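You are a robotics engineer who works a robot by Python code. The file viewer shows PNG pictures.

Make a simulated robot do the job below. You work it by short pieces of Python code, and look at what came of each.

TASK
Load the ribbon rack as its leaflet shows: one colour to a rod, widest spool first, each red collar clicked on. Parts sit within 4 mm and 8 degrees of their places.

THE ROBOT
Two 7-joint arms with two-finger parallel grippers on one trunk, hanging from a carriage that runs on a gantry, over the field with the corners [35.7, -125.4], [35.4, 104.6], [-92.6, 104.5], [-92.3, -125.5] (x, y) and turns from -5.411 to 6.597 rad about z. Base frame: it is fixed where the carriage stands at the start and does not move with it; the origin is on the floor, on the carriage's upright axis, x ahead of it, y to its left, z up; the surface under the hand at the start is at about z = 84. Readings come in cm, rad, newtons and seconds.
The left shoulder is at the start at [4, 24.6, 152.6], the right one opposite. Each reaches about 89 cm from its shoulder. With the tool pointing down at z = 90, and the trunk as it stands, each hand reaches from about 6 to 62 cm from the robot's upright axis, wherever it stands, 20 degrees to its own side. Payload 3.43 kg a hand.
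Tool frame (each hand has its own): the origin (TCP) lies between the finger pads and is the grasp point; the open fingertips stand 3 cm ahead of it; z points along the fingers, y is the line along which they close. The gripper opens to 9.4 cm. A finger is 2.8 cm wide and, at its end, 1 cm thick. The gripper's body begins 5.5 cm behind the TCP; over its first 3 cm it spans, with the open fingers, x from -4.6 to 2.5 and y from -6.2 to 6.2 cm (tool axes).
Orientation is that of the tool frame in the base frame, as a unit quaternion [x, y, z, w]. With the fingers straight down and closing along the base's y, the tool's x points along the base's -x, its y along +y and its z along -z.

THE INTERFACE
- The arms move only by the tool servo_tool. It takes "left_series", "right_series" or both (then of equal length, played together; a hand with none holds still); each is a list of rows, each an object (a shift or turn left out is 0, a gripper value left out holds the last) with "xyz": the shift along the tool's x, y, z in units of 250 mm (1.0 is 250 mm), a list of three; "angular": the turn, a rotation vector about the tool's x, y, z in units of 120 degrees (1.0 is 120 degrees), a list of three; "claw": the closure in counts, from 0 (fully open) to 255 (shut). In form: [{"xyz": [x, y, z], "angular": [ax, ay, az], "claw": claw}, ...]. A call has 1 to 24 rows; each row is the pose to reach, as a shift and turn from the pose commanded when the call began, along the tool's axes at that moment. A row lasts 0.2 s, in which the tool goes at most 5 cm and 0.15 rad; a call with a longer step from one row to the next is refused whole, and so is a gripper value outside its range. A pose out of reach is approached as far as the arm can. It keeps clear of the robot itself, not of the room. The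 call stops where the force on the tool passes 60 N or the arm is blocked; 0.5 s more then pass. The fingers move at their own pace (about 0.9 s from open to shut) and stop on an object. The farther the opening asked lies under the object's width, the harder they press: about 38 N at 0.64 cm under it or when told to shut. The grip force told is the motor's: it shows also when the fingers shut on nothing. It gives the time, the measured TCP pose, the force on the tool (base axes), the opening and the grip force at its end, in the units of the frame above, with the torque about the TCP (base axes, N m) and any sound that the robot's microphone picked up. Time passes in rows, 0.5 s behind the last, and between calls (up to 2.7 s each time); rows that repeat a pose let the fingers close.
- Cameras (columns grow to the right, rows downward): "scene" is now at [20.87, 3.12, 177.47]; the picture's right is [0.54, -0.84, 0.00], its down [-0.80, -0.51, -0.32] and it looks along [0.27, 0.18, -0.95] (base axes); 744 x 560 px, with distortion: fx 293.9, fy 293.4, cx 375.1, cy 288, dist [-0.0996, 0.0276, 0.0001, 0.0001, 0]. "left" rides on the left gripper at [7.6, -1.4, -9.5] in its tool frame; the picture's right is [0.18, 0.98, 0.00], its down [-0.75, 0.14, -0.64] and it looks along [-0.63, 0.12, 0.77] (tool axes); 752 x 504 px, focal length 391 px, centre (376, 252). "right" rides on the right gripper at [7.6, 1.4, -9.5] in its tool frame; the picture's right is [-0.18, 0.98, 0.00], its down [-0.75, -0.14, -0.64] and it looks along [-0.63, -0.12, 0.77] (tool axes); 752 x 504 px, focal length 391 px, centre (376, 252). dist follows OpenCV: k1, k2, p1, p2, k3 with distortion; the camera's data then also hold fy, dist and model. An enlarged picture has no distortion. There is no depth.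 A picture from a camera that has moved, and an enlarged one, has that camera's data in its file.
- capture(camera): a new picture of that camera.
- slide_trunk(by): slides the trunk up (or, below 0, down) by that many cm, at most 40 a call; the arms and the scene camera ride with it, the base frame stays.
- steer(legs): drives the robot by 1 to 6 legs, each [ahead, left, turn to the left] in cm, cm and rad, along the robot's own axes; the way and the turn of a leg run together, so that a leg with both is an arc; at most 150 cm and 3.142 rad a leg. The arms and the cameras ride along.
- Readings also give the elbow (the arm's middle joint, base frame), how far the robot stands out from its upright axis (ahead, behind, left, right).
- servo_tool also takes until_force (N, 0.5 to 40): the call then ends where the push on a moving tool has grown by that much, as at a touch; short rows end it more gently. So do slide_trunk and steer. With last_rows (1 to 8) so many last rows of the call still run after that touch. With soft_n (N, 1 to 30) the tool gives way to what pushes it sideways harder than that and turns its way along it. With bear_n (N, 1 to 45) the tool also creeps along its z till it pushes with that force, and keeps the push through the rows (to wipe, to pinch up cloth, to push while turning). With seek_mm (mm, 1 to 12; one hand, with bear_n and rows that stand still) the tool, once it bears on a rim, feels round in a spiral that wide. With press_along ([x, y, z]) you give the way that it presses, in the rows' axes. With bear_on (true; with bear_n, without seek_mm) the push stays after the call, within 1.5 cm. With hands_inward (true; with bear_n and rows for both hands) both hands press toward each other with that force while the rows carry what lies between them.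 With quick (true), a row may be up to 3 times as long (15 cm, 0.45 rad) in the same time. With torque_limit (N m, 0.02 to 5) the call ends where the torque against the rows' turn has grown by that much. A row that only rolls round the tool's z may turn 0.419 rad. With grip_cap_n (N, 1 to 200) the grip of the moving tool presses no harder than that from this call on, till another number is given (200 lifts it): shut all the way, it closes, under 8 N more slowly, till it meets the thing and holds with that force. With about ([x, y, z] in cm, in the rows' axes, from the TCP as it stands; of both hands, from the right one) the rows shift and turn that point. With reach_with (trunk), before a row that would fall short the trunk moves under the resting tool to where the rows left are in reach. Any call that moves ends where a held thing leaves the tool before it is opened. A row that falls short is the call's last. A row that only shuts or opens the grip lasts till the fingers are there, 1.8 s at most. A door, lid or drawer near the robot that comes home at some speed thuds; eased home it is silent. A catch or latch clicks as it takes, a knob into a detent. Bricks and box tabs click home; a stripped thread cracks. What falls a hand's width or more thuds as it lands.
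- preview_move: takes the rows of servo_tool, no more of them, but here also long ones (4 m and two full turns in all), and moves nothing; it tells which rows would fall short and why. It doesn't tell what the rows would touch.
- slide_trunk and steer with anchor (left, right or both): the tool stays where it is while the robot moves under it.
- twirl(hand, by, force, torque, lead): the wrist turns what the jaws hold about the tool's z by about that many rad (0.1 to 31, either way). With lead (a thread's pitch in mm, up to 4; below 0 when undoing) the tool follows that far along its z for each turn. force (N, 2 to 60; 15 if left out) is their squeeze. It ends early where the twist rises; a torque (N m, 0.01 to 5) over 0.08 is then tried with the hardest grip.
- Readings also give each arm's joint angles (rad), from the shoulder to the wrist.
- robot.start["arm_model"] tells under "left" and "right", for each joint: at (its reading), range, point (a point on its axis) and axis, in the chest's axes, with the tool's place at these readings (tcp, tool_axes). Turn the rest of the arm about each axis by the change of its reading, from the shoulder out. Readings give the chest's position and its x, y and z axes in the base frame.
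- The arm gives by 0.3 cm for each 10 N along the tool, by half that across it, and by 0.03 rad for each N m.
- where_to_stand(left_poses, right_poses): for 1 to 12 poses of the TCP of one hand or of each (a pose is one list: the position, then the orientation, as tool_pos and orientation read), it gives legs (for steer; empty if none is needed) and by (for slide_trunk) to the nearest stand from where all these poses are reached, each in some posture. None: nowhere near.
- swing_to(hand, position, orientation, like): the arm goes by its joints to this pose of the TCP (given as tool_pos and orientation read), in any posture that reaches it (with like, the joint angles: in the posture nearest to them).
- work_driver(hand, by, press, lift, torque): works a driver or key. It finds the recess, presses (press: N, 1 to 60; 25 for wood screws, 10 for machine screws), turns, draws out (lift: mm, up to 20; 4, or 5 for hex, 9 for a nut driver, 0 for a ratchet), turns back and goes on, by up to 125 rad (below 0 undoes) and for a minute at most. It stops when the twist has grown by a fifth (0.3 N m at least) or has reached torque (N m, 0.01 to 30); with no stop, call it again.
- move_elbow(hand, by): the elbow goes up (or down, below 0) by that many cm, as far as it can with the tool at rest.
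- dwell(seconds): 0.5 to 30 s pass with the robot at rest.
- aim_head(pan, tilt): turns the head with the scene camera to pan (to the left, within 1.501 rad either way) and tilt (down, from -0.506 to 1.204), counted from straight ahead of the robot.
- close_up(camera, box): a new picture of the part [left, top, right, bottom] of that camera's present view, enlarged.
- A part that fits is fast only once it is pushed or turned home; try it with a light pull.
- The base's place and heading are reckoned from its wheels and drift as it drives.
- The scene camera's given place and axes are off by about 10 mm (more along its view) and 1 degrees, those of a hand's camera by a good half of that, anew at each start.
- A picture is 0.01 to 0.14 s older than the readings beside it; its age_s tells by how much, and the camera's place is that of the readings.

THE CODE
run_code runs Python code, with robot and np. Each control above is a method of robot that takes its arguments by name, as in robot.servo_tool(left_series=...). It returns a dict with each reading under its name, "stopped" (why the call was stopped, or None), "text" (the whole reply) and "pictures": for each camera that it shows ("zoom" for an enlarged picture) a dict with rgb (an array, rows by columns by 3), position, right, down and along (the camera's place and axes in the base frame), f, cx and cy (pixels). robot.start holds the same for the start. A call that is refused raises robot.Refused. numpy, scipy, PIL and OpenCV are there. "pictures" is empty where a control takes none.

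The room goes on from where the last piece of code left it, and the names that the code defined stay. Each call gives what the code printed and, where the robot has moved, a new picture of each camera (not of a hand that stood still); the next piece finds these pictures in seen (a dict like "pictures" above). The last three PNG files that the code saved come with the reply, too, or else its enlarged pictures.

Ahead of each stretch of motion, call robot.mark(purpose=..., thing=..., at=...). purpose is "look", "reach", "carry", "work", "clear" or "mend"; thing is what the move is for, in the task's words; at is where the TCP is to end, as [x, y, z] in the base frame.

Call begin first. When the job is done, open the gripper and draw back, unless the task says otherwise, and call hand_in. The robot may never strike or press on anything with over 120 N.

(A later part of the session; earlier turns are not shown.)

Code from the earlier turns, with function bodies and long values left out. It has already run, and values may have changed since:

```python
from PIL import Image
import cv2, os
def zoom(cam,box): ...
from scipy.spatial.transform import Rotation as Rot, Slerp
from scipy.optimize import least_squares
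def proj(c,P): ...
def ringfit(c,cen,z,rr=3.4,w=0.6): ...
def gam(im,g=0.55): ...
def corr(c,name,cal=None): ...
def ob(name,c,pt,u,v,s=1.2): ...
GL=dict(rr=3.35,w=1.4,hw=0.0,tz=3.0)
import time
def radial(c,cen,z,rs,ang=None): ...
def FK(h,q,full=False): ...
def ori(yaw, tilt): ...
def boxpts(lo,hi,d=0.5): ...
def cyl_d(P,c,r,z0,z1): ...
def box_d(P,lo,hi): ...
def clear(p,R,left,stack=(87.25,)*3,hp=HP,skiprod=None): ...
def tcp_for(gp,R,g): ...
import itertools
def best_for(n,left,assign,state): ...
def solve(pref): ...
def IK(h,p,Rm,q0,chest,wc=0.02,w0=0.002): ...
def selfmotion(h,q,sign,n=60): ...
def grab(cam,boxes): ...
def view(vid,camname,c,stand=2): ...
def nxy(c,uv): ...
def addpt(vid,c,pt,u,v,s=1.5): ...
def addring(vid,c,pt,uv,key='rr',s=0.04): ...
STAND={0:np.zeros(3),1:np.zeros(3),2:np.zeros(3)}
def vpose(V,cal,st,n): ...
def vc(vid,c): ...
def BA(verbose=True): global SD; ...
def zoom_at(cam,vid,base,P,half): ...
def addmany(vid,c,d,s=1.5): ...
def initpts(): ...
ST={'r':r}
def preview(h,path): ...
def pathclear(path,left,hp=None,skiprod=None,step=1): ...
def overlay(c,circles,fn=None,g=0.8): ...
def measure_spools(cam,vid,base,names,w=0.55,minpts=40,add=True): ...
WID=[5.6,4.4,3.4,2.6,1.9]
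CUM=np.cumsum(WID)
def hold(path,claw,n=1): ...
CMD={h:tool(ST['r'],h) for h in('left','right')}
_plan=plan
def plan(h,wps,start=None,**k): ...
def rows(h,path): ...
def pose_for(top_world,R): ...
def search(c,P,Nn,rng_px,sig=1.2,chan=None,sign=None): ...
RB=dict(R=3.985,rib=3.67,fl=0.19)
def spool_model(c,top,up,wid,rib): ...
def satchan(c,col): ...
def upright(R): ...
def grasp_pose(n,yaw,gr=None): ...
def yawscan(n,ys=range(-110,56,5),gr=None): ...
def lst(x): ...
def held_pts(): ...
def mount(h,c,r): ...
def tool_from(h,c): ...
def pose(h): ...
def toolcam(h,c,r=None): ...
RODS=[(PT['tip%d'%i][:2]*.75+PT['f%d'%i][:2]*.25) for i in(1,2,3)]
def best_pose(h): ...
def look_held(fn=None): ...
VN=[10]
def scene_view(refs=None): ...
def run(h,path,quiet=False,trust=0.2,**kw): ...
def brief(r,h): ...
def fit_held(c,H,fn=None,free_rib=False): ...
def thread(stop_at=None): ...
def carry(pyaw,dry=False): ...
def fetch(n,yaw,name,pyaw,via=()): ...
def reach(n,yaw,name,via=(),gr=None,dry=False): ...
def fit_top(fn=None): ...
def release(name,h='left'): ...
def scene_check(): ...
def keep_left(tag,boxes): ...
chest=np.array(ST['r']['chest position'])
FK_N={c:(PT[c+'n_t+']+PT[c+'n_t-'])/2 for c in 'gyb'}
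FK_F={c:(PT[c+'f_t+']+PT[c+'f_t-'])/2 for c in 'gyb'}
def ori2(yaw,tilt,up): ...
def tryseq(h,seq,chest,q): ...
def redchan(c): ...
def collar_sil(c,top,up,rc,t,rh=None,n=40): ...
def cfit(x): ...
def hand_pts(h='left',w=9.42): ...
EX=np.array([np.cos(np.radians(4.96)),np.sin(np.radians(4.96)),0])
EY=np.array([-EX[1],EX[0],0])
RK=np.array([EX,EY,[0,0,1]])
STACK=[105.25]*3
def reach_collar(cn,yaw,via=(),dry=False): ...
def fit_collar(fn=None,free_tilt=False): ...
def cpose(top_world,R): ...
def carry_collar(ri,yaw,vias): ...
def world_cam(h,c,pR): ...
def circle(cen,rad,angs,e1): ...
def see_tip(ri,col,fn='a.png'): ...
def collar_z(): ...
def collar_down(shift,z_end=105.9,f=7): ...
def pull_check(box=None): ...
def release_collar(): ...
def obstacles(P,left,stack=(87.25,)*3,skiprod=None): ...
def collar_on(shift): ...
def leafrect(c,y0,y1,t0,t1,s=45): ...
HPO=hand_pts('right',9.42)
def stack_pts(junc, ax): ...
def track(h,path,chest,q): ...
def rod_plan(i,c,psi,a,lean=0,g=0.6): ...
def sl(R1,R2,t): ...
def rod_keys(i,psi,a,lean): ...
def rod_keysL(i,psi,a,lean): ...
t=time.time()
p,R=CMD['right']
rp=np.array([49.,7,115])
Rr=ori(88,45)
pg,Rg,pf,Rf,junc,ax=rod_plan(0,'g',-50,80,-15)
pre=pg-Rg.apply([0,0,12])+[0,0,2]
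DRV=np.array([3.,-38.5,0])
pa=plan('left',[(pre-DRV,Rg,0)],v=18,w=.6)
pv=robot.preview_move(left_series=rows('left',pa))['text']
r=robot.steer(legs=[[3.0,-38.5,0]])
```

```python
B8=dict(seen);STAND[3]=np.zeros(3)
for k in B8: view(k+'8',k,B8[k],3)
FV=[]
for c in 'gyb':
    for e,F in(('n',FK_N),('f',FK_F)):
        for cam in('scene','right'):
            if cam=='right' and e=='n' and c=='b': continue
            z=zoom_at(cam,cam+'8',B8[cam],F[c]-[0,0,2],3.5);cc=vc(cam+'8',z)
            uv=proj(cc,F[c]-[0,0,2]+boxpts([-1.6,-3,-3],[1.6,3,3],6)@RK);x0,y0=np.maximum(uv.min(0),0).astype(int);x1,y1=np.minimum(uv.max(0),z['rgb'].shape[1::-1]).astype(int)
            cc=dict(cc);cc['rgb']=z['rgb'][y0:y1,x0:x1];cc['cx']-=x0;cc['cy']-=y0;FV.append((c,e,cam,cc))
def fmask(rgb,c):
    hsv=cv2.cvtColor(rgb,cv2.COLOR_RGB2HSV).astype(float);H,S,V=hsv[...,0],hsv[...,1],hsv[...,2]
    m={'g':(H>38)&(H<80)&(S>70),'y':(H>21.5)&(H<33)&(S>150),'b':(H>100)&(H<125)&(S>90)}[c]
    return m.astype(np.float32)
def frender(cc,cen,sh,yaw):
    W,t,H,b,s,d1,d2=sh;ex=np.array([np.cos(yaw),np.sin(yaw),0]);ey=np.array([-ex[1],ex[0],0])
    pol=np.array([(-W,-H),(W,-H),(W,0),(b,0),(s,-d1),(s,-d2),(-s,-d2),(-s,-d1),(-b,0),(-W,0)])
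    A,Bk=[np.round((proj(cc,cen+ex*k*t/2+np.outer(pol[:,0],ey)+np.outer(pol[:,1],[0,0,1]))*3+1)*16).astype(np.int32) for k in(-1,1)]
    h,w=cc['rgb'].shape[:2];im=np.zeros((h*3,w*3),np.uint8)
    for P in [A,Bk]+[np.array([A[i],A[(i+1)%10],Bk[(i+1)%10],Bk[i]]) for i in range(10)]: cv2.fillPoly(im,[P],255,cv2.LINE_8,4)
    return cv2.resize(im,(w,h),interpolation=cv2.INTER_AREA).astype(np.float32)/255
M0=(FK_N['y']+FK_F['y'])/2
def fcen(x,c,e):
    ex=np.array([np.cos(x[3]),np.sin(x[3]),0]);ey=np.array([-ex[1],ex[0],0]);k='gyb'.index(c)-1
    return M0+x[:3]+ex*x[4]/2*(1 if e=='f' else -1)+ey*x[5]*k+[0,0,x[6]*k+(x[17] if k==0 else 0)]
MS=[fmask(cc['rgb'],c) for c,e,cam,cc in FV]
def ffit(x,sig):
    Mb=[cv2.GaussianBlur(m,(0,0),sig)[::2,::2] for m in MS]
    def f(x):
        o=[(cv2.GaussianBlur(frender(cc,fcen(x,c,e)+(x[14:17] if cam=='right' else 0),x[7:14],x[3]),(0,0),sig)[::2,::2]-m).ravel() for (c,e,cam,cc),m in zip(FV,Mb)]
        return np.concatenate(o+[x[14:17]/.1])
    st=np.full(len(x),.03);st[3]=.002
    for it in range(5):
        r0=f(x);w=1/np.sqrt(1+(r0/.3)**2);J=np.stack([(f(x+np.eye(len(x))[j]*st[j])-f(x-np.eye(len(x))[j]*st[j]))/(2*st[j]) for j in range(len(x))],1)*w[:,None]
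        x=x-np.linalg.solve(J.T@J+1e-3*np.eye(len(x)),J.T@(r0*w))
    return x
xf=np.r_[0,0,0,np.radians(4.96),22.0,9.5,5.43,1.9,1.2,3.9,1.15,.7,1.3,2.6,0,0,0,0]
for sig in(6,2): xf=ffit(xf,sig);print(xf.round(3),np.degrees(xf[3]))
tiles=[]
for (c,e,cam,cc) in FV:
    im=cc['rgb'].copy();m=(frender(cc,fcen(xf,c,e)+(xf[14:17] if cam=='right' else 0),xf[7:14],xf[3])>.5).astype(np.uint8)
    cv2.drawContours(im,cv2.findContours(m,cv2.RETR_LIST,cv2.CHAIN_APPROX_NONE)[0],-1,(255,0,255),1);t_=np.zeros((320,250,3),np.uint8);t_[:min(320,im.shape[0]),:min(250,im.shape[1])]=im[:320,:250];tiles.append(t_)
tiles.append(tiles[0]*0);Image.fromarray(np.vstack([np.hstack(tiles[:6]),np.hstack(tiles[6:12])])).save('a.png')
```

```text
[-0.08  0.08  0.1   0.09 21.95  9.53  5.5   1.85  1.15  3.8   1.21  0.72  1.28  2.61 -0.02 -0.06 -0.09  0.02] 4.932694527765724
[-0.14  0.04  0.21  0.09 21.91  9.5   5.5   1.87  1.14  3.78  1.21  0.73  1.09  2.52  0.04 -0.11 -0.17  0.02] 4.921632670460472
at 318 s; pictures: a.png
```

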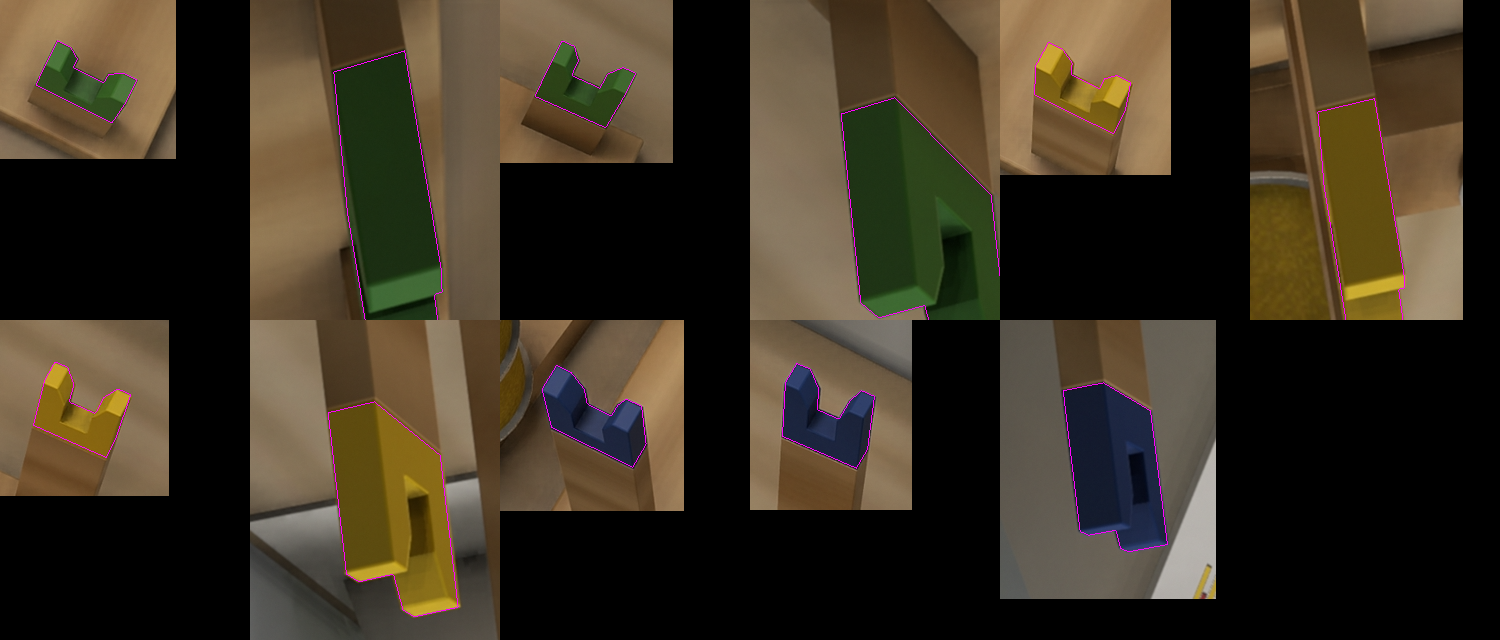

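```python
for c in 'gyb':
    FK_N[c]=fcen(xf,c,'n')+.5*xf[14:17]-EX*.02;FK_F[c]=fcen(xf,c,'f')+.5*xf[14:17]+EX*.02
SLOT=1.95
for i,col in enumerate('GYB'):
    P=np.r_[RODS[i],105.25];z=zoom_at('scene','scene8',B8['scene'],P,5);f=ringfit(vc('scene8',z),P,105.3,GL['rr'],.5);print(col,f[0],f[1],f[0][:2]-RODS[i])
    RODS[i]=.5*f[0][:2]+.5*(RODS[i]+[-.1,0])
print(RODS)
CMD['left']=best_pose('left');CMD['right']=best_pose('right')
def rod_path(i,psi,a,lean,v1,v2,hover=6.5,start=None,v=18,w=.62):
    pg,Rg,pf,Rf,junc,ax=rod_plan(i,'gyb'[i],psi,a,lean)
    wps=[(pg+[0,0,1.5],Rg,75,4),(pg+[0,0,5.5],Rg,75,10),(np.array(v1[:3],float),sl(Rg,Rf,v1[3]),75),(np.array(v2[:3],float),sl(Rg,Rf,v2[3]),75),(pf+[0,0,hover],Rf,75,12)]
    return plan('left',wps,start=start or (pg,Rg),v=v,w=w,claw0=75),stack_pts(junc,ax)
def path_score(i,path,sp):
    st=[None if j<=i else 105.25 for j in range(3)]
    P=path[6:];hp=dict(HPL);hp['rod']=sp
    return min(clear(p,R,[],st,hp)[0]+(k+6,) for k,(p,R,_) in enumerate(P))
HPL={k:v[::3] for k,v in hand_pts('left',7.8).items()}
out=[]
for x1,y1,z1,t1 in((33,19,109,.1),(32,14,109,.2),(33,17,112,.15),(31,17,110,.2),(34,12,112,.25)):
    for x2,y2,z2,t2 in((44,1,108,.7),(47,0,110,.75),(43,3,111,.65),(48,-2,107,.8)):
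        pa,sp=rod_path(0,-50,80,-15,(x1,y1,z1,t1),(x2,y2,z2,t2));out.append((path_score(0,pa,sp),len(pa),(x1,y1,z1,t1),(x2,y2,z2,t2)))
for o in sorted(out,reverse=True)[:10]: print(o)
print(rod_plan(0,'g',-50,80,-15)[2])
```

```text
G [33.69 26.82  3.38] 90 [-0.07 -0.29]
Y [45.08 26.86  3.38] 90 [-0.12 -0.24]
B [56.63 26.92  3.37] 80 [-0.06 -0.16]
[array([33.68, 26.96]), array([45.09, 26.98]), array([56.61, 27.  ])]
((0.9, 'rod', 'fork_gn', 24), 26, (34, 12, 112, 0.25), (47, 0, 110, 0.75))
((0.9, 'rod', 'fork_gn', 24), 26, (33, 19, 109, 0.1), (47, 0, 110, 0.75))
((0.9, 'rod', 'fork_gn', 24), 26, (33, 17, 112, 0.15), (47, 0, 110, 0.75))
((0.9, 'rod', 'fork_gn', 23), 25, (31, 17, 110, 0.2), (47, 0, 110, 0.75))
((0.8, 'rod', 'fork_gn', 24), 26, (34, 12, 112, 0.25), (43, 3, 111, 0.65))
((0.8, 'rod', 'fork_gn', 24), 26, (33, 19, 109, 0.1), (43, 3, 111, 0.65))
((0.8, 'rod', 'fork_gn', 24), 26, (33, 17, 112, 0.15), (44, 1, 108, 0.7))
((0.8, 'rod', 'fork_gn', 24), 26, (33, 17, 112, 0.15), (43, 3, 111, 0.65))
((0.8, 'rod', 'fork_gn', 24), 26, (32, 14, 109, 0.2), (47, 0, 110, 0.75))
((0.8, 'rod', 'fork_gn', 24), 26, (32, 14, 109, 0.2), (43, 3, 111, 0.65))
[56.88 -2.22 91.39]
at 318 s; pictures: 509_zoom.png, 510_zoom.png, 511_zoom.png
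```

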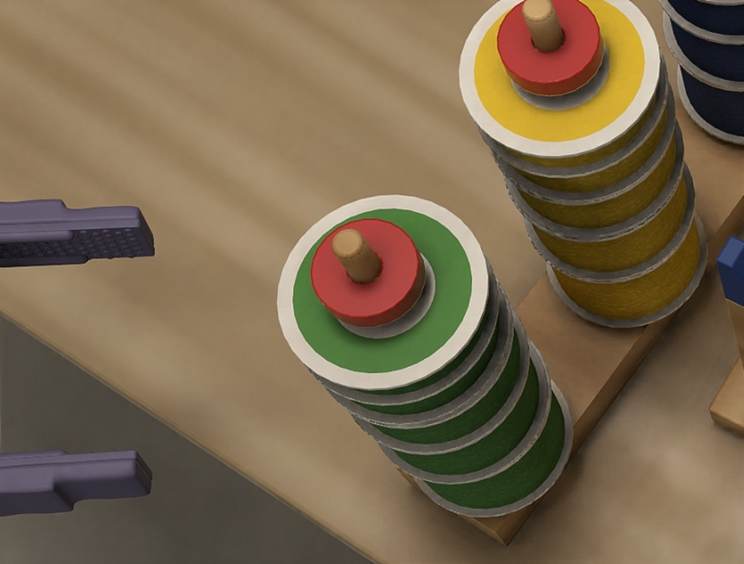

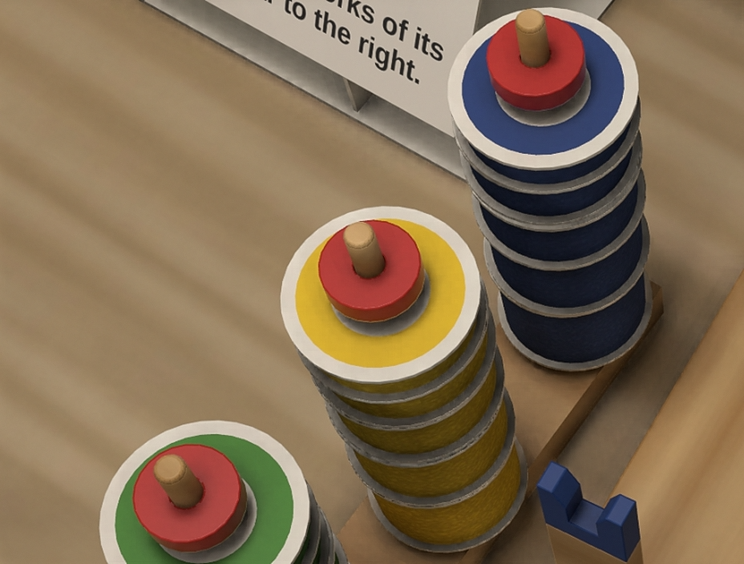

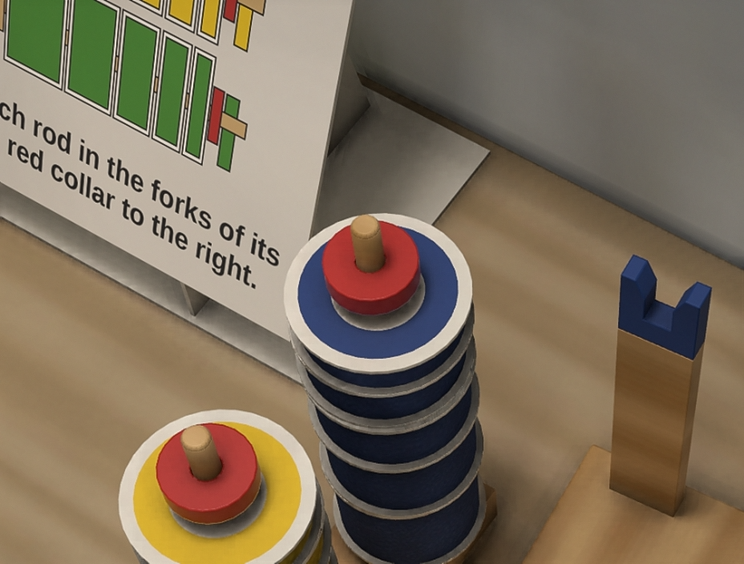

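```python
zz=zoom('left',[240,0,520,260]);c=world_cam('left',zz,CMD['left'])
def fit_stack_world(c,xy,col,lv):
    out=[]
    for k in lv:
        top=np.r_[xy,87.3+CUM[k]];ch=satchan(c,col);x=np.zeros(3)
        for rg in(12,6,3):
            P,N,K=spool_model(c,top+x,np.array([0,0,1.]),WID[k],RB['rib']);s=K==2
            q,n,b,ok=search(c,P[s],N[s],rg,chan=ch,sign=-1);ok&=b>1
            x[:2]=least_squares(lambda y:np.r_[((proj(c,spool_model(c,top+np.r_[y,0],np.array([0,0,1.]),WID[k],RB['rib'])[0][s])-q)*n).sum(1)[ok],y/.3],x[:2],loss='cauchy').x
        out.append((k,x[:2].round(2),int(ok.sum())))
    return out
print(fit_stack_world(c,RODS[0],'G',[1,2,3]))
overlay(c,[(np.r_[RODS[0],87.3+CUM[k]],4) for k in(1,2,4)],'a.png')
out=[]
for v1 in((33,19,109,.1),(32,14,109,.2),(33,17,112,.15),(31,17,110,.2),(34,12,112,.25)):
    for v2 in((44,1,108,.7),(47,0,110,.75),(43,3,111,.65),(50,-2,108,.85)):
        pa,sp=rod_path(0,-50,80,-15,v1,v2,8.5);out.append((path_score(0,pa,sp),len(pa),v1,v2))
for o in sorted(out,reverse=True)[:8]: print(o)
pg,Rg,pf,Rf,junc,ax=rod_plan(0,'g',-50,80,-15)
print('final',clear(pf,Rf,[],[None,105.25,105.25],hand_pts('left',9.4)),'grasp',clear(pg,Rg,[],[None,105.25,105.25],hand_pts('left',9.4)))
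```

```text
[(1, array([ 0.08, -0.07]), 18), (2, array([ 0.09, -0.15]), 28), (3, array([0.1 , 0.01]), 26)]
((2.6, 'rod', 'fork_gn', 24), 25, (34, 12, 112, 0.25), (47, 0, 110, 0.75))
((2.6, 'rod', 'fork_gn', 24), 25, (33, 17, 112, 0.15), (47, 0, 110, 0.75))
((2.6, 'rod', 'fork_gn', 24), 25, (32, 14, 109, 0.2), (50, -2, 108, 0.85))
((2.6, 'rod', 'fork_gn', 24), 25, (32, 14, 109, 0.2), (47, 0, 110, 0.75))
((2.6, 'rod', 'fork_gn', 23), 24, (31, 17, 110, 0.2), (47, 0, 110, 0.75))
((2.6, 'finger', 'stack1', 6), 25, (34, 12, 112, 0.25), (50, -2, 108, 0.85))
((2.6, 'finger', 'fork_bn', 12), 25, (33, 17, 112, 0.15), (50, -2, 108, 0.85))
((2.2, 'finger', 'fork_bn', 12), 24, (31, 17, 110, 0.2), (50, -2, 108, 0.85))
final [(0.8, 'finger', 'rackbase'), (4.1, 'body', 'fork_yf'), (6.3, 'wrist', 'fork_yf'), (6.7, 'cam', 'fork_yn')] grasp [(1.6, 'finger', 'stack1'), (5.5, 'cam', 'table'), (9.1, 'body', 'stack1'), (12.4, 'wrist', 'table')]
at 318 s; pictures: a.png
```

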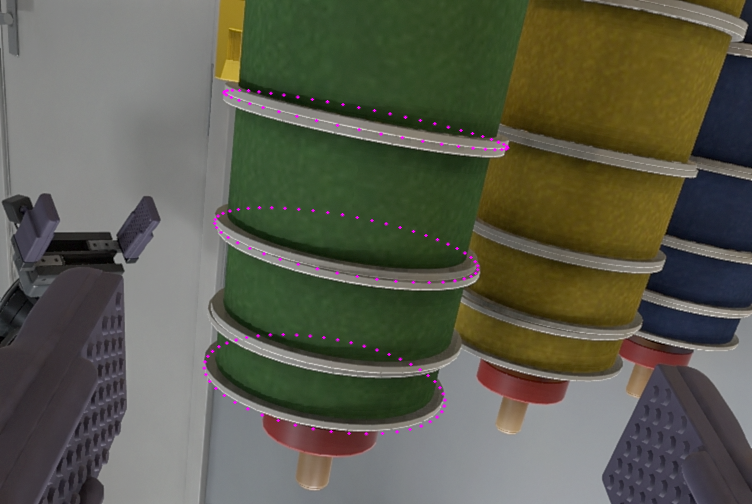

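```python
RODS[0]=RODS[0]+[.06,-.04];JZ=97.3
LEAN=-10
pg,Rg,pf,Rf,junc,ax=rod_plan(0,'g',-50,80,LEAN);zt=Rg.apply([0,0,1]);back=-zt*[1,1,0]
pa=plan('left',[(pg+back*6+[0,0,.5],Rg,0,12),(pg,Rg,0,7)],v=12)
pb,sp=rod_path(0,-50,80,LEAN,(31,17,110,.2),(47,0,110,.75),8.5)
print(len(pa),pathclear(pa,[],hp=hand_pts('left',9.4)),path_score(0,pb,sp),clear(pf,Rf,[],[None,105.25,105.25],hand_pts('left',9.4))[0])
pv=robot.preview_move(left_series=rows('left',pa[2::3]+pb[1::2]+[(pf+[0,0,4],Rf,0),(pf,Rf,0)]))['text'];print(pv);assert 'every row' in pv
robot.mark(purpose='reach',thing='green rod',at=lst(pg))
r=run('left',hold(hold(pa,0),75))
```

```text
11 (0.7, 'finger', 'stack0', 6) (2.6, 'rod', 'fork_gn', 23) (1.3, 'finger', 'rackbase')
every row is in reach
left p [33.44 27.56 97.58] F [0.4, 0.2, 0.8] M [-0.04, -0.01, 0.0] w 8.1 g 38.4 q [ 0.61  1.33 -2.05  1.65  0.99  0.62  1.09] stop  []
   rows 13 err [ 0.08  0.19 -0.02] [-0.02 -0.05  0.11]
at 321 s; pictures: scene, left
```

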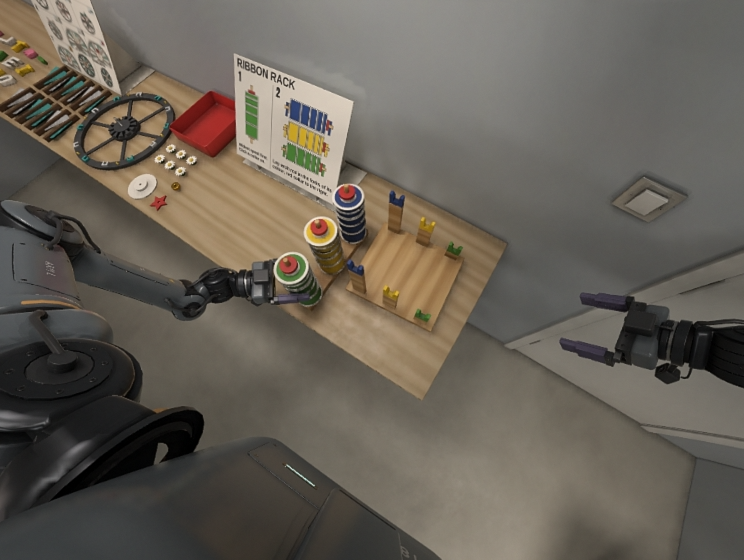

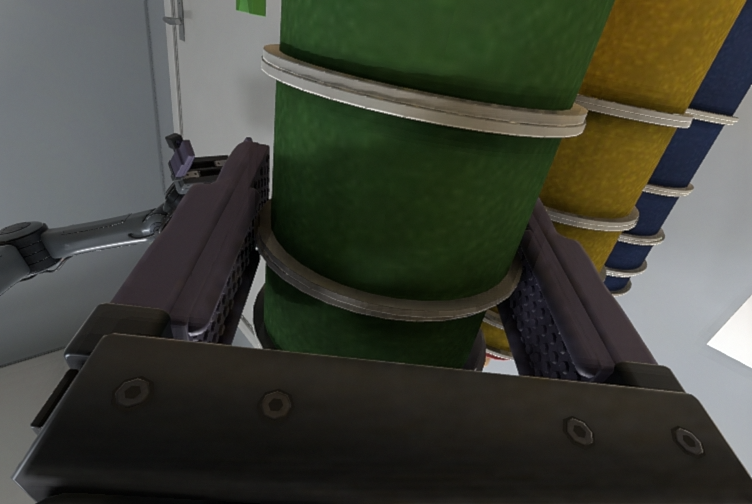

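```python
robot.mark(purpose='carry',thing='green rod',at=lst(pf))
p,R=CMD['left']
r=run('left',plan('left',[(p+[0,0,1.6],R,75,3.5),(p+[0,0,6],R,75,8)],blend=2))
z=zoom('right',[470,60,590,200]);Image.fromarray(gam(z['rgb'],.8)).save('a.png')
z=zoom('scene',[250,225,345,325]);Image.fromarray(gam(z['rgb'],.8)).save('b.png')
```

```text
left p [ 33.33  27.56 103.63] F [0.6, 0.4, -1.4] M [0.0, 0.04, 0.02] w 8.1 g 38.6 q [ 0.7   1.52 -2.02  1.88  0.81  0.62  1.  ] stop  []
   rows 8 err [-0.05  0.15  0.03] [ 0.05 -0.07  0.01]
at 323 s; pictures: scene, left, a.png, b.png
```

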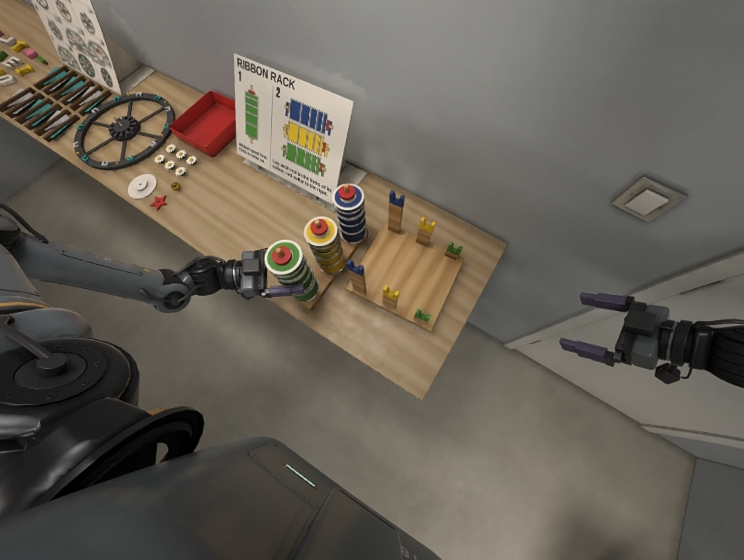

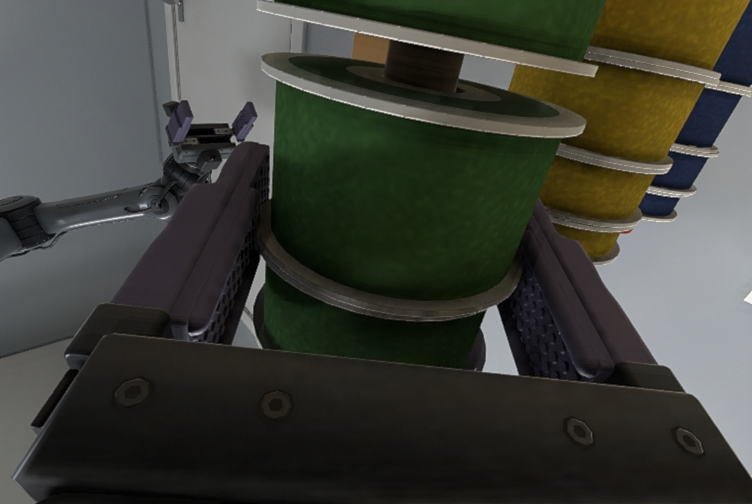

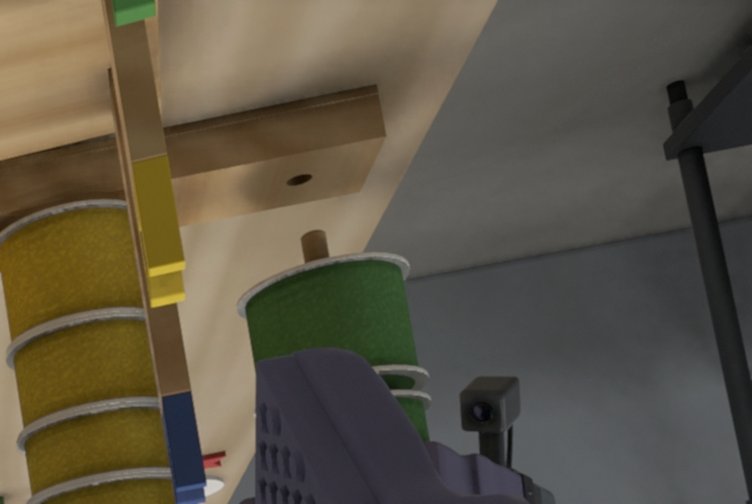

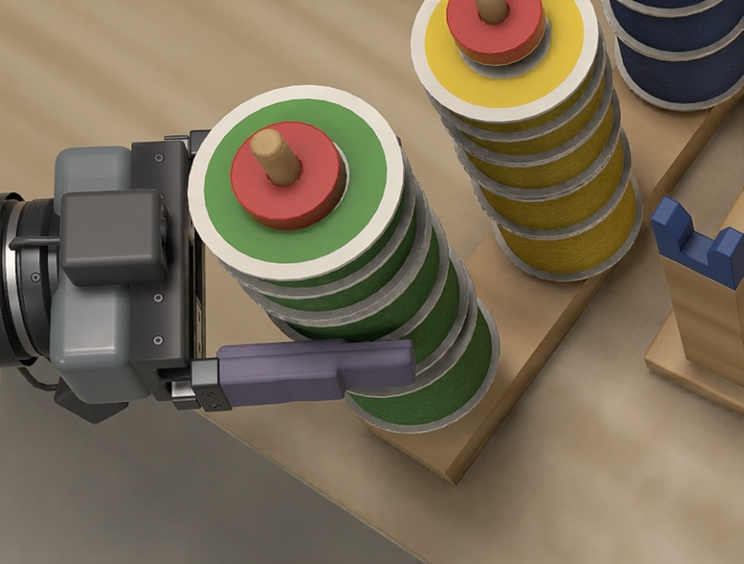

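```python
def carry_rod(i,v1,v2,hover=8.5):
    wps=[(CMD['left'][0]+[0,0,1],Rg,75,10),(np.array(v1[:3],float),sl(Rg,Rf,v1[3]),75),(np.array(v2[:3],float),sl(Rg,Rf,v2[3]),75),(pf+[0,0,hover],Rf,75,12)]
    pa=plan('left',wps,v=17,w=.55);st=[None if j<=i else 105.25 for j in range(3)];hp=dict(hand_pts('left',8.1));hp['rod']=stack_pts(junc,ax)
    c=min(clear(p,R,[],st,hp)[0]+(k,) for k,(p,R,_) in enumerate(pa));print(len(pa),c)
    pv=robot.preview_move(left_series=rows('left',pa[::-2][::-1]+[(pf+[0,0,4],Rf,75),(pf,Rf,75)]))['text'];print(pv)
    assert 'every row' in pv and c[0]>1.4 and len(pa)<=24
    return run('left',pa)
r=carry_rod(0,(31,17,110,.2),(47,0,110,.75));STACK[0]=None
zA=zoom('right',[230,0,500,180]);Image.fromarray(gam(zA['rgb'],.8)).save('a.png')
zB=zoom('scene',[400,215,500,345]);Image.fromarray(gam(zB['rgb'],.8)).save('b.png')
```

```text
22 (1.9, 'finger', 'stack1', 0)
every row is in reach
left p [57.05 -2.41 99.93] F [1.4, -0.5, -2.6] M [0.02, 0.0, 0.01] w 8.09 g 37.6 q [ 1.36  0.17 -1.71  0.96 -1.28  0.18  2.43] stop  []
   rows 22 err [ 0.17 -0.14  0.03] [-0.28 -0.24  0.  ]
at 328 s; pictures: scene, left, a.png, b.png
```

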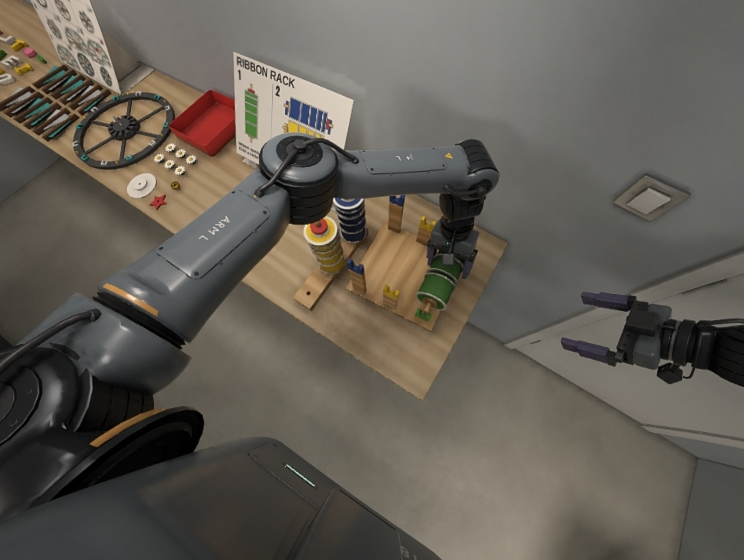

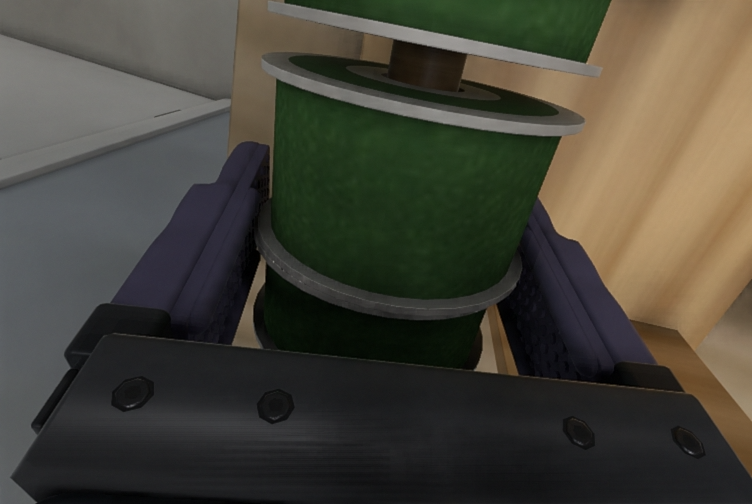

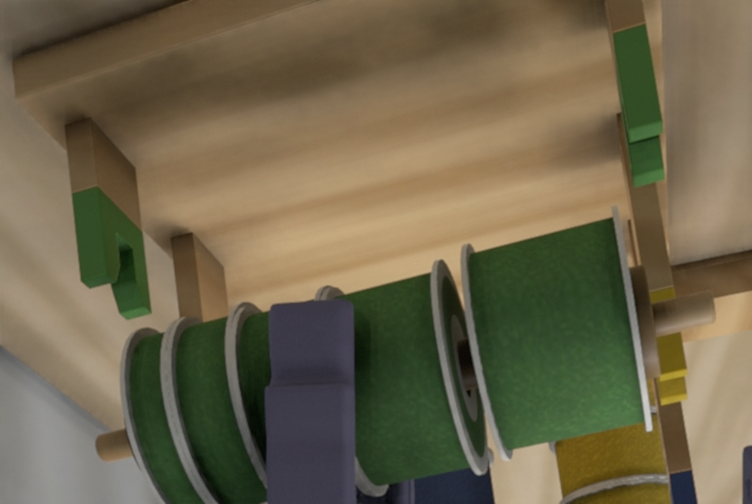

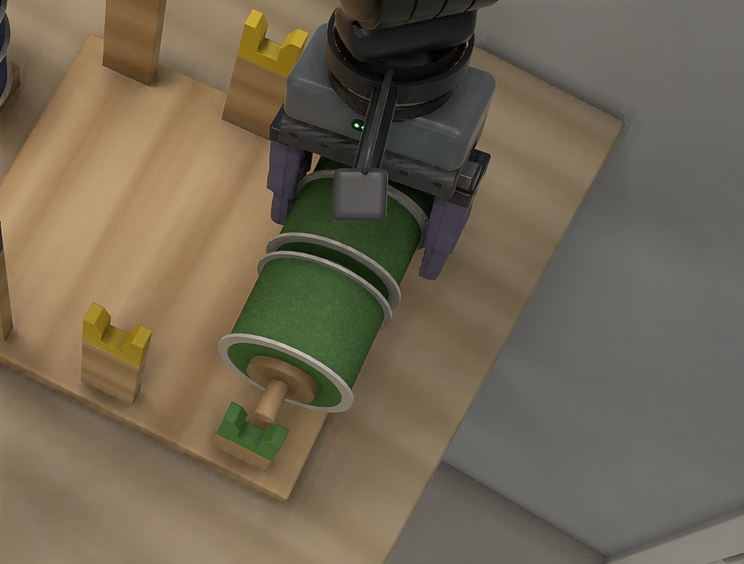

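```python
def ring3(cen,axis,rad,n=36):
    e1=np.cross(axis,[0,0,1]);e1/=np.linalg.norm(e1);e2=np.cross(axis,e1);th=np.linspace(0,2*np.pi,n,endpoint=False)
    return cen+rad*(np.outer(np.cos(th),e1)+np.outer(np.sin(th),e2))
def dots(im,c,P,col=(255,0,255),s=8):
    for u,v in proj(c,P):
        if abs(u)<4e3 and abs(v)<4e3: cv2.circle(im,(int(u*8),int(v*8)),s,col,-1,cv2.LINE_AA,3)
def fork_lines(im,c,F,off=np.zeros(3)):
    pol=np.array([(-1.87,-3.8),(1.87,-3.8),(1.87,0),(1.21,0),(.72,-1.15),(.72,-2.55),(-.72,-2.55),(-.72,-1.15),(-1.21,0),(-1.87,0)])
    for k in(-1,1):
        P=proj(c,F+off+EX*k*.6+np.outer(pol[:,0],EY)+np.outer(pol[:,1],[0,0,1]));cv2.polylines(im,[np.round(P*8).astype(np.int32)],True,(0,255,255),1,cv2.LINE_AA,3)
def rod_views(c_,dj=np.zeros(3),da=np.zeros(3),fresh=True):
    global RV
    p,R=best_pose('left');J=p+R.apply(junc)-[0,0,.19]+dj;A=R.apply(ax)+da;A/=np.linalg.norm(A)
    if fresh:
        VN[0]+=1;RV=[]
        for cam in('right','scene'):
            b=robot.capture(camera=cam)['pictures'][cam];vid=view('%s%d'%(cam,VN[0]),cam,b,3)
            for e,s,F in(('n',-11.8,FK_N[c_]),('f',9.6,FK_F[c_])):
                mid=(J+A*s+F-[0,0,1])/2;z=zoom_at(cam,vid,b,mid,max(3.2,np.linalg.norm(J+A*s-F)/2+2.4));RV.append((cam,e,vc(vid,z),F))
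    ims=[]
    for cam,e,c,F in RV:
        im=gam(c['rgb'],.75).copy();fork_lines(im,c,F)
        for s,rad in((-13.75,.6),(-11.55,2),(-11.55,.6),(-11,2),(8.9,2),(8.9,.6),(11.1,.6)): dots(im,c,ring3(J+A*s,A,rad,36 if rad>1 else 14))
        ims.append(im[:,110:640])
    Image.fromarray(np.hstack(ims[:2])).resize((1590,756),Image.LANCZOS).save('a.png');Image.fromarray(np.hstack(ims[2:])).resize((1590,846),Image.LANCZOS).save('b.png')
    m=(FK_N[c_]+FK_F[c_])/2;print('junction in rack axes (want 1.325,0,h)',RK@(J-m+[0,0,SLOT]),'axis',(RK@A).round(4))
    return J,A
J,A=rod_views('g')
```

```text
junction in rack axes (want 1.325,0,h) [ 1.51 -0.14  8.32] axis [ 1. -0.  0.]
at 328 s; pictures: a.png, b.png
```

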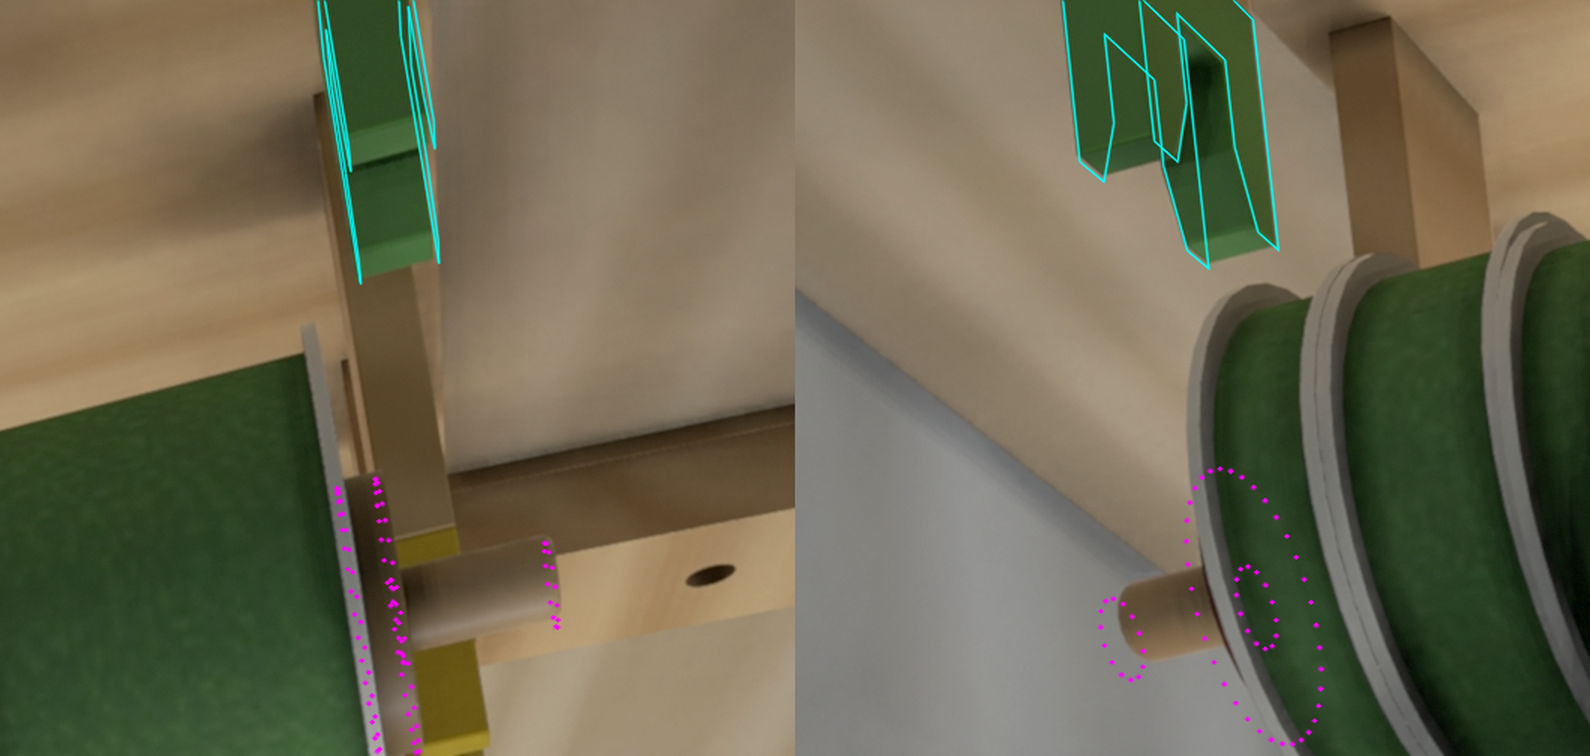

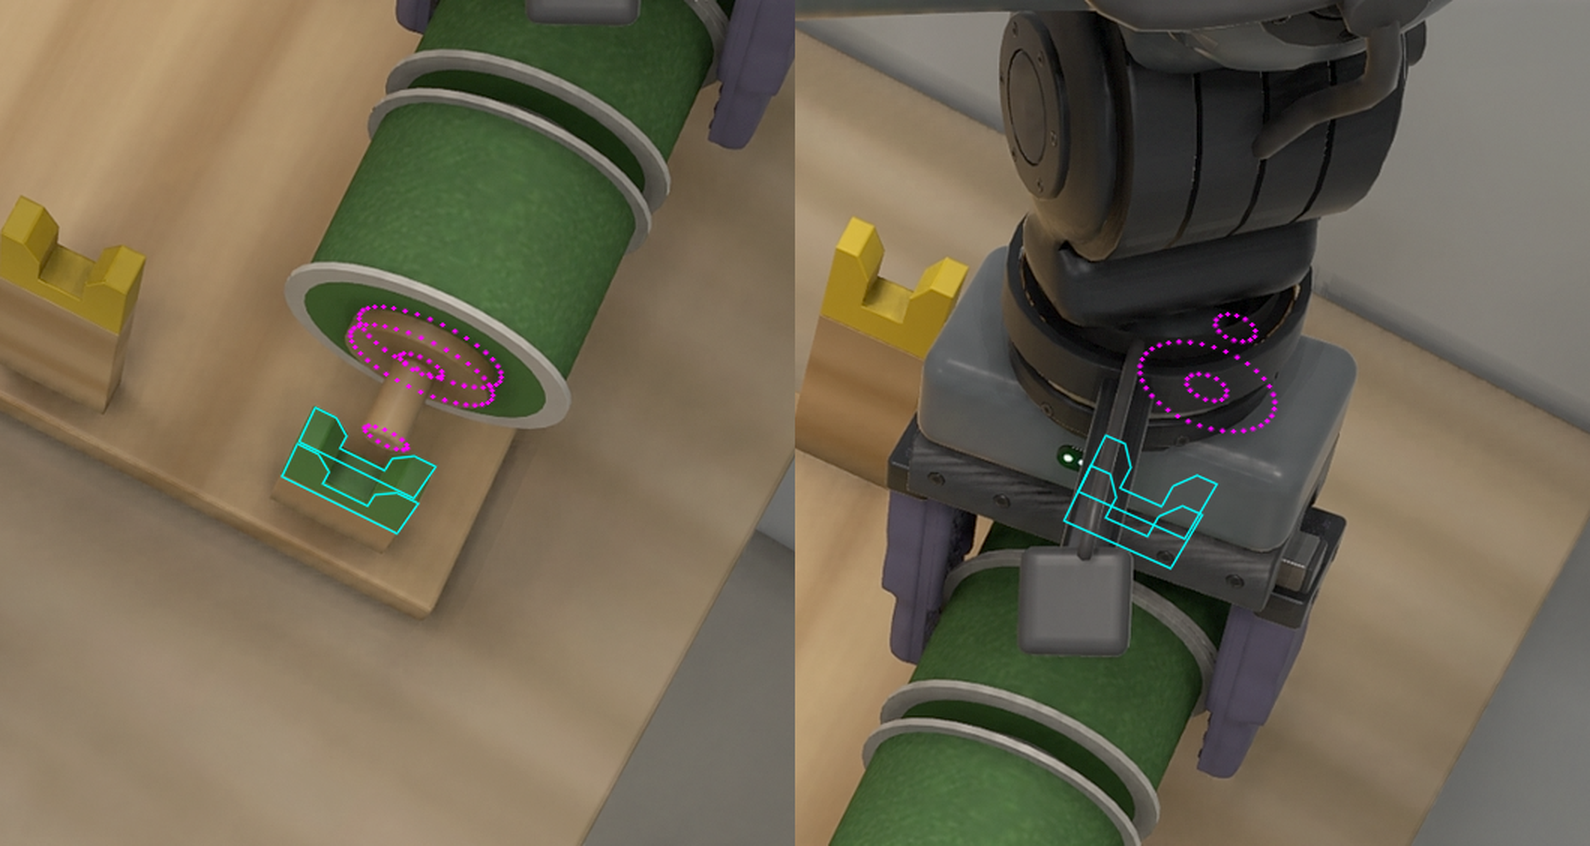

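```python
b=robot.capture(camera='right')['pictures']['right'];vid=view('right%d'%VN[0],'right',b,3)
zA=zoom('right',[250,70,380,205]);zB=zoom('right',[370,60,500,195]);zS=zoom('scene',[410,245,475,325]);zLf=zoom('left',[200,0,680,340])
def show(J,A):
    ims=[]
    for c in(vc(vid,zA),vc(vid,zB)):
        im=gam(c['rgb'],.7).copy()
        for s,rad in((-13.75,.6),(-11.55,2),(-11,4),(-5.4,4),(-4.4,4),(0,4),(3.4,4),(6,4),(7.9,4),(8.9,2),(11.0,.6)): dots(im,c,ring3(J+A*s+([0,0,.19] if -4.5<s<3.5 else [0,0,-.19] if rad==4 else 0*A),A,rad,48 if rad>1 else 14),s=6)
        ims.append(im[:,100:660])
    Image.fromarray(np.hstack(ims)).resize((1680,756),Image.LANCZOS).save('a.png')
    c=world_cam('left',zLf,best_pose('left'));im=gam(c['rgb'],.7).copy()
    for s,rad,dz in((-5.4,4,-.19),(-4.4,4,.19),(-4.4,1.09,.19),(-4.9,.9,0),(0,4,.19),(3.4,4,.19)): dots(im,c,ring3(J+A*s+[0,0,dz],A,rad,72 if rad>2 else 24),s=7)
    Image.fromarray(im).resize((1128,756),Image.LANCZOS).save('b.png')
show(J,A)
```

```text
at 328 s; pictures: a.png, b.png
```

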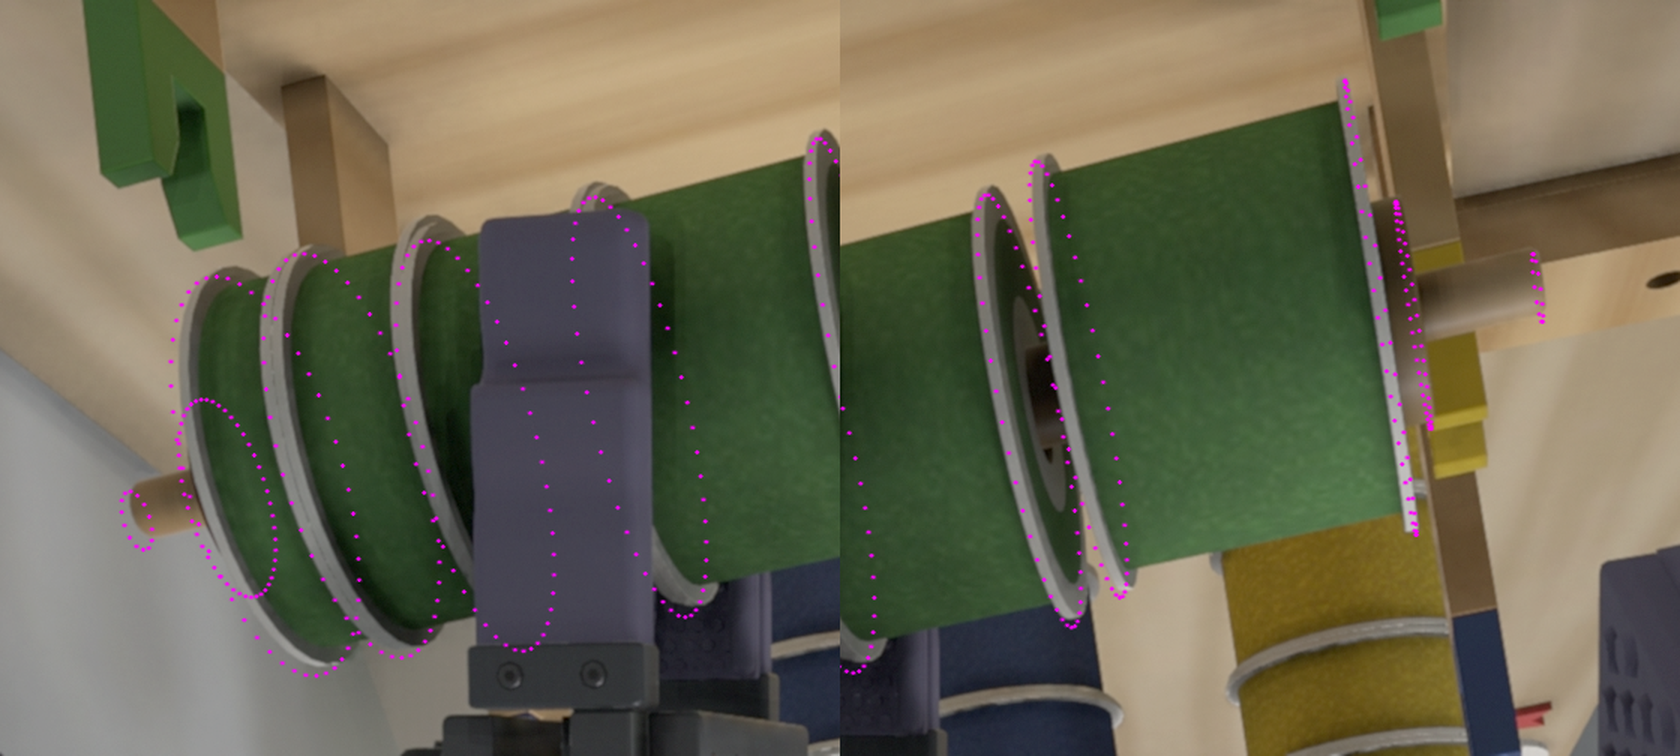

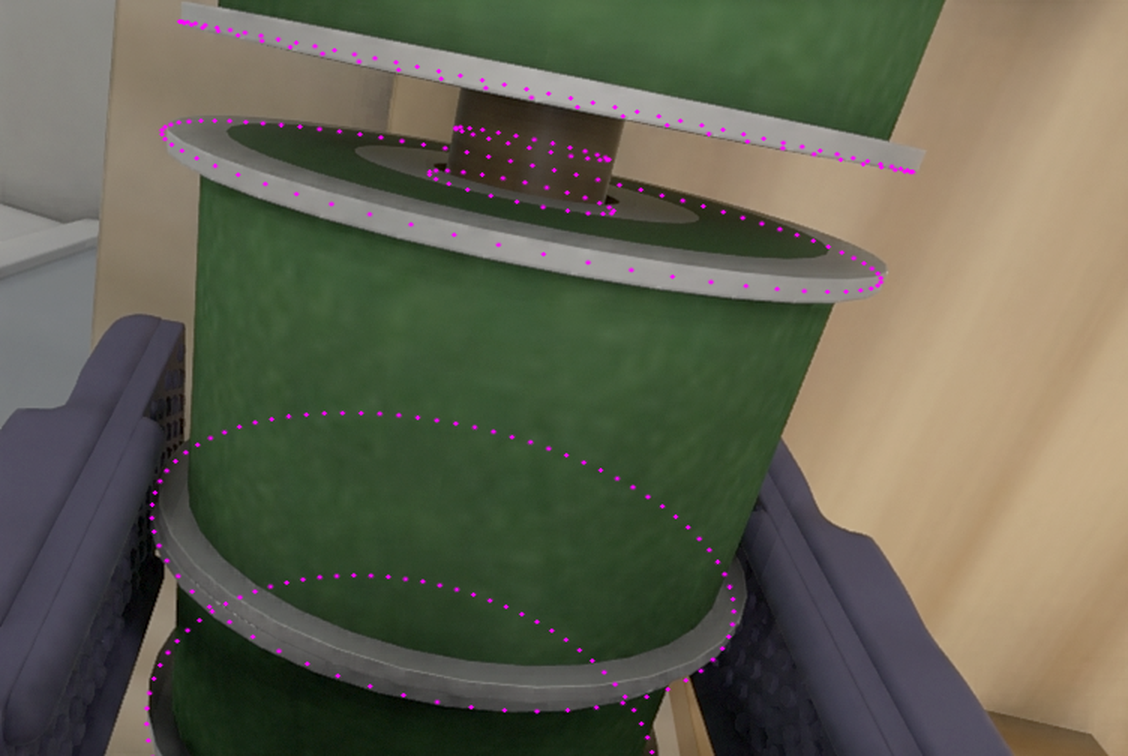

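```python
def lay(dx,dy,drop,pitch=0,yaw=0):
    p,R=CMD['left'];R2=Rot.from_rotvec(-EY*np.radians(pitch)+np.array([0,0,np.radians(yaw)]))*R
    q=p+R.apply(junc)-R2.apply(junc)+EX*dx+EY*dy
    pa=plan('left',[(q-[0,0,3],R2,75,5),(q-[0,0,drop],R2,75,2.5)],blend=1)
    r=run('left',hold(pa,75),until_force=5,trust=0);return r
r=lay(-.07,.05,8.36,pitch=.8)
J,A=rod_views('g')
```

```text
left p [56.92 -2.2  91.62] F [-0.7, 0.5, -0.9] M [-0.01, 0.01, -0.02] w 8.09 g 38.2 q [ 1.23  0.05 -1.79  0.7  -1.16  0.19  2.31] stop  []
   rows 16 err [0.09 0.06 0.07] [-0.06  0.26 -0.1 ]
junction in rack axes (want 1.325,0,h) [1.35 0.   0.05] axis [ 1.   -0.    0.01]
at 332 s; pictures: scene, left, a.png, b.png
```

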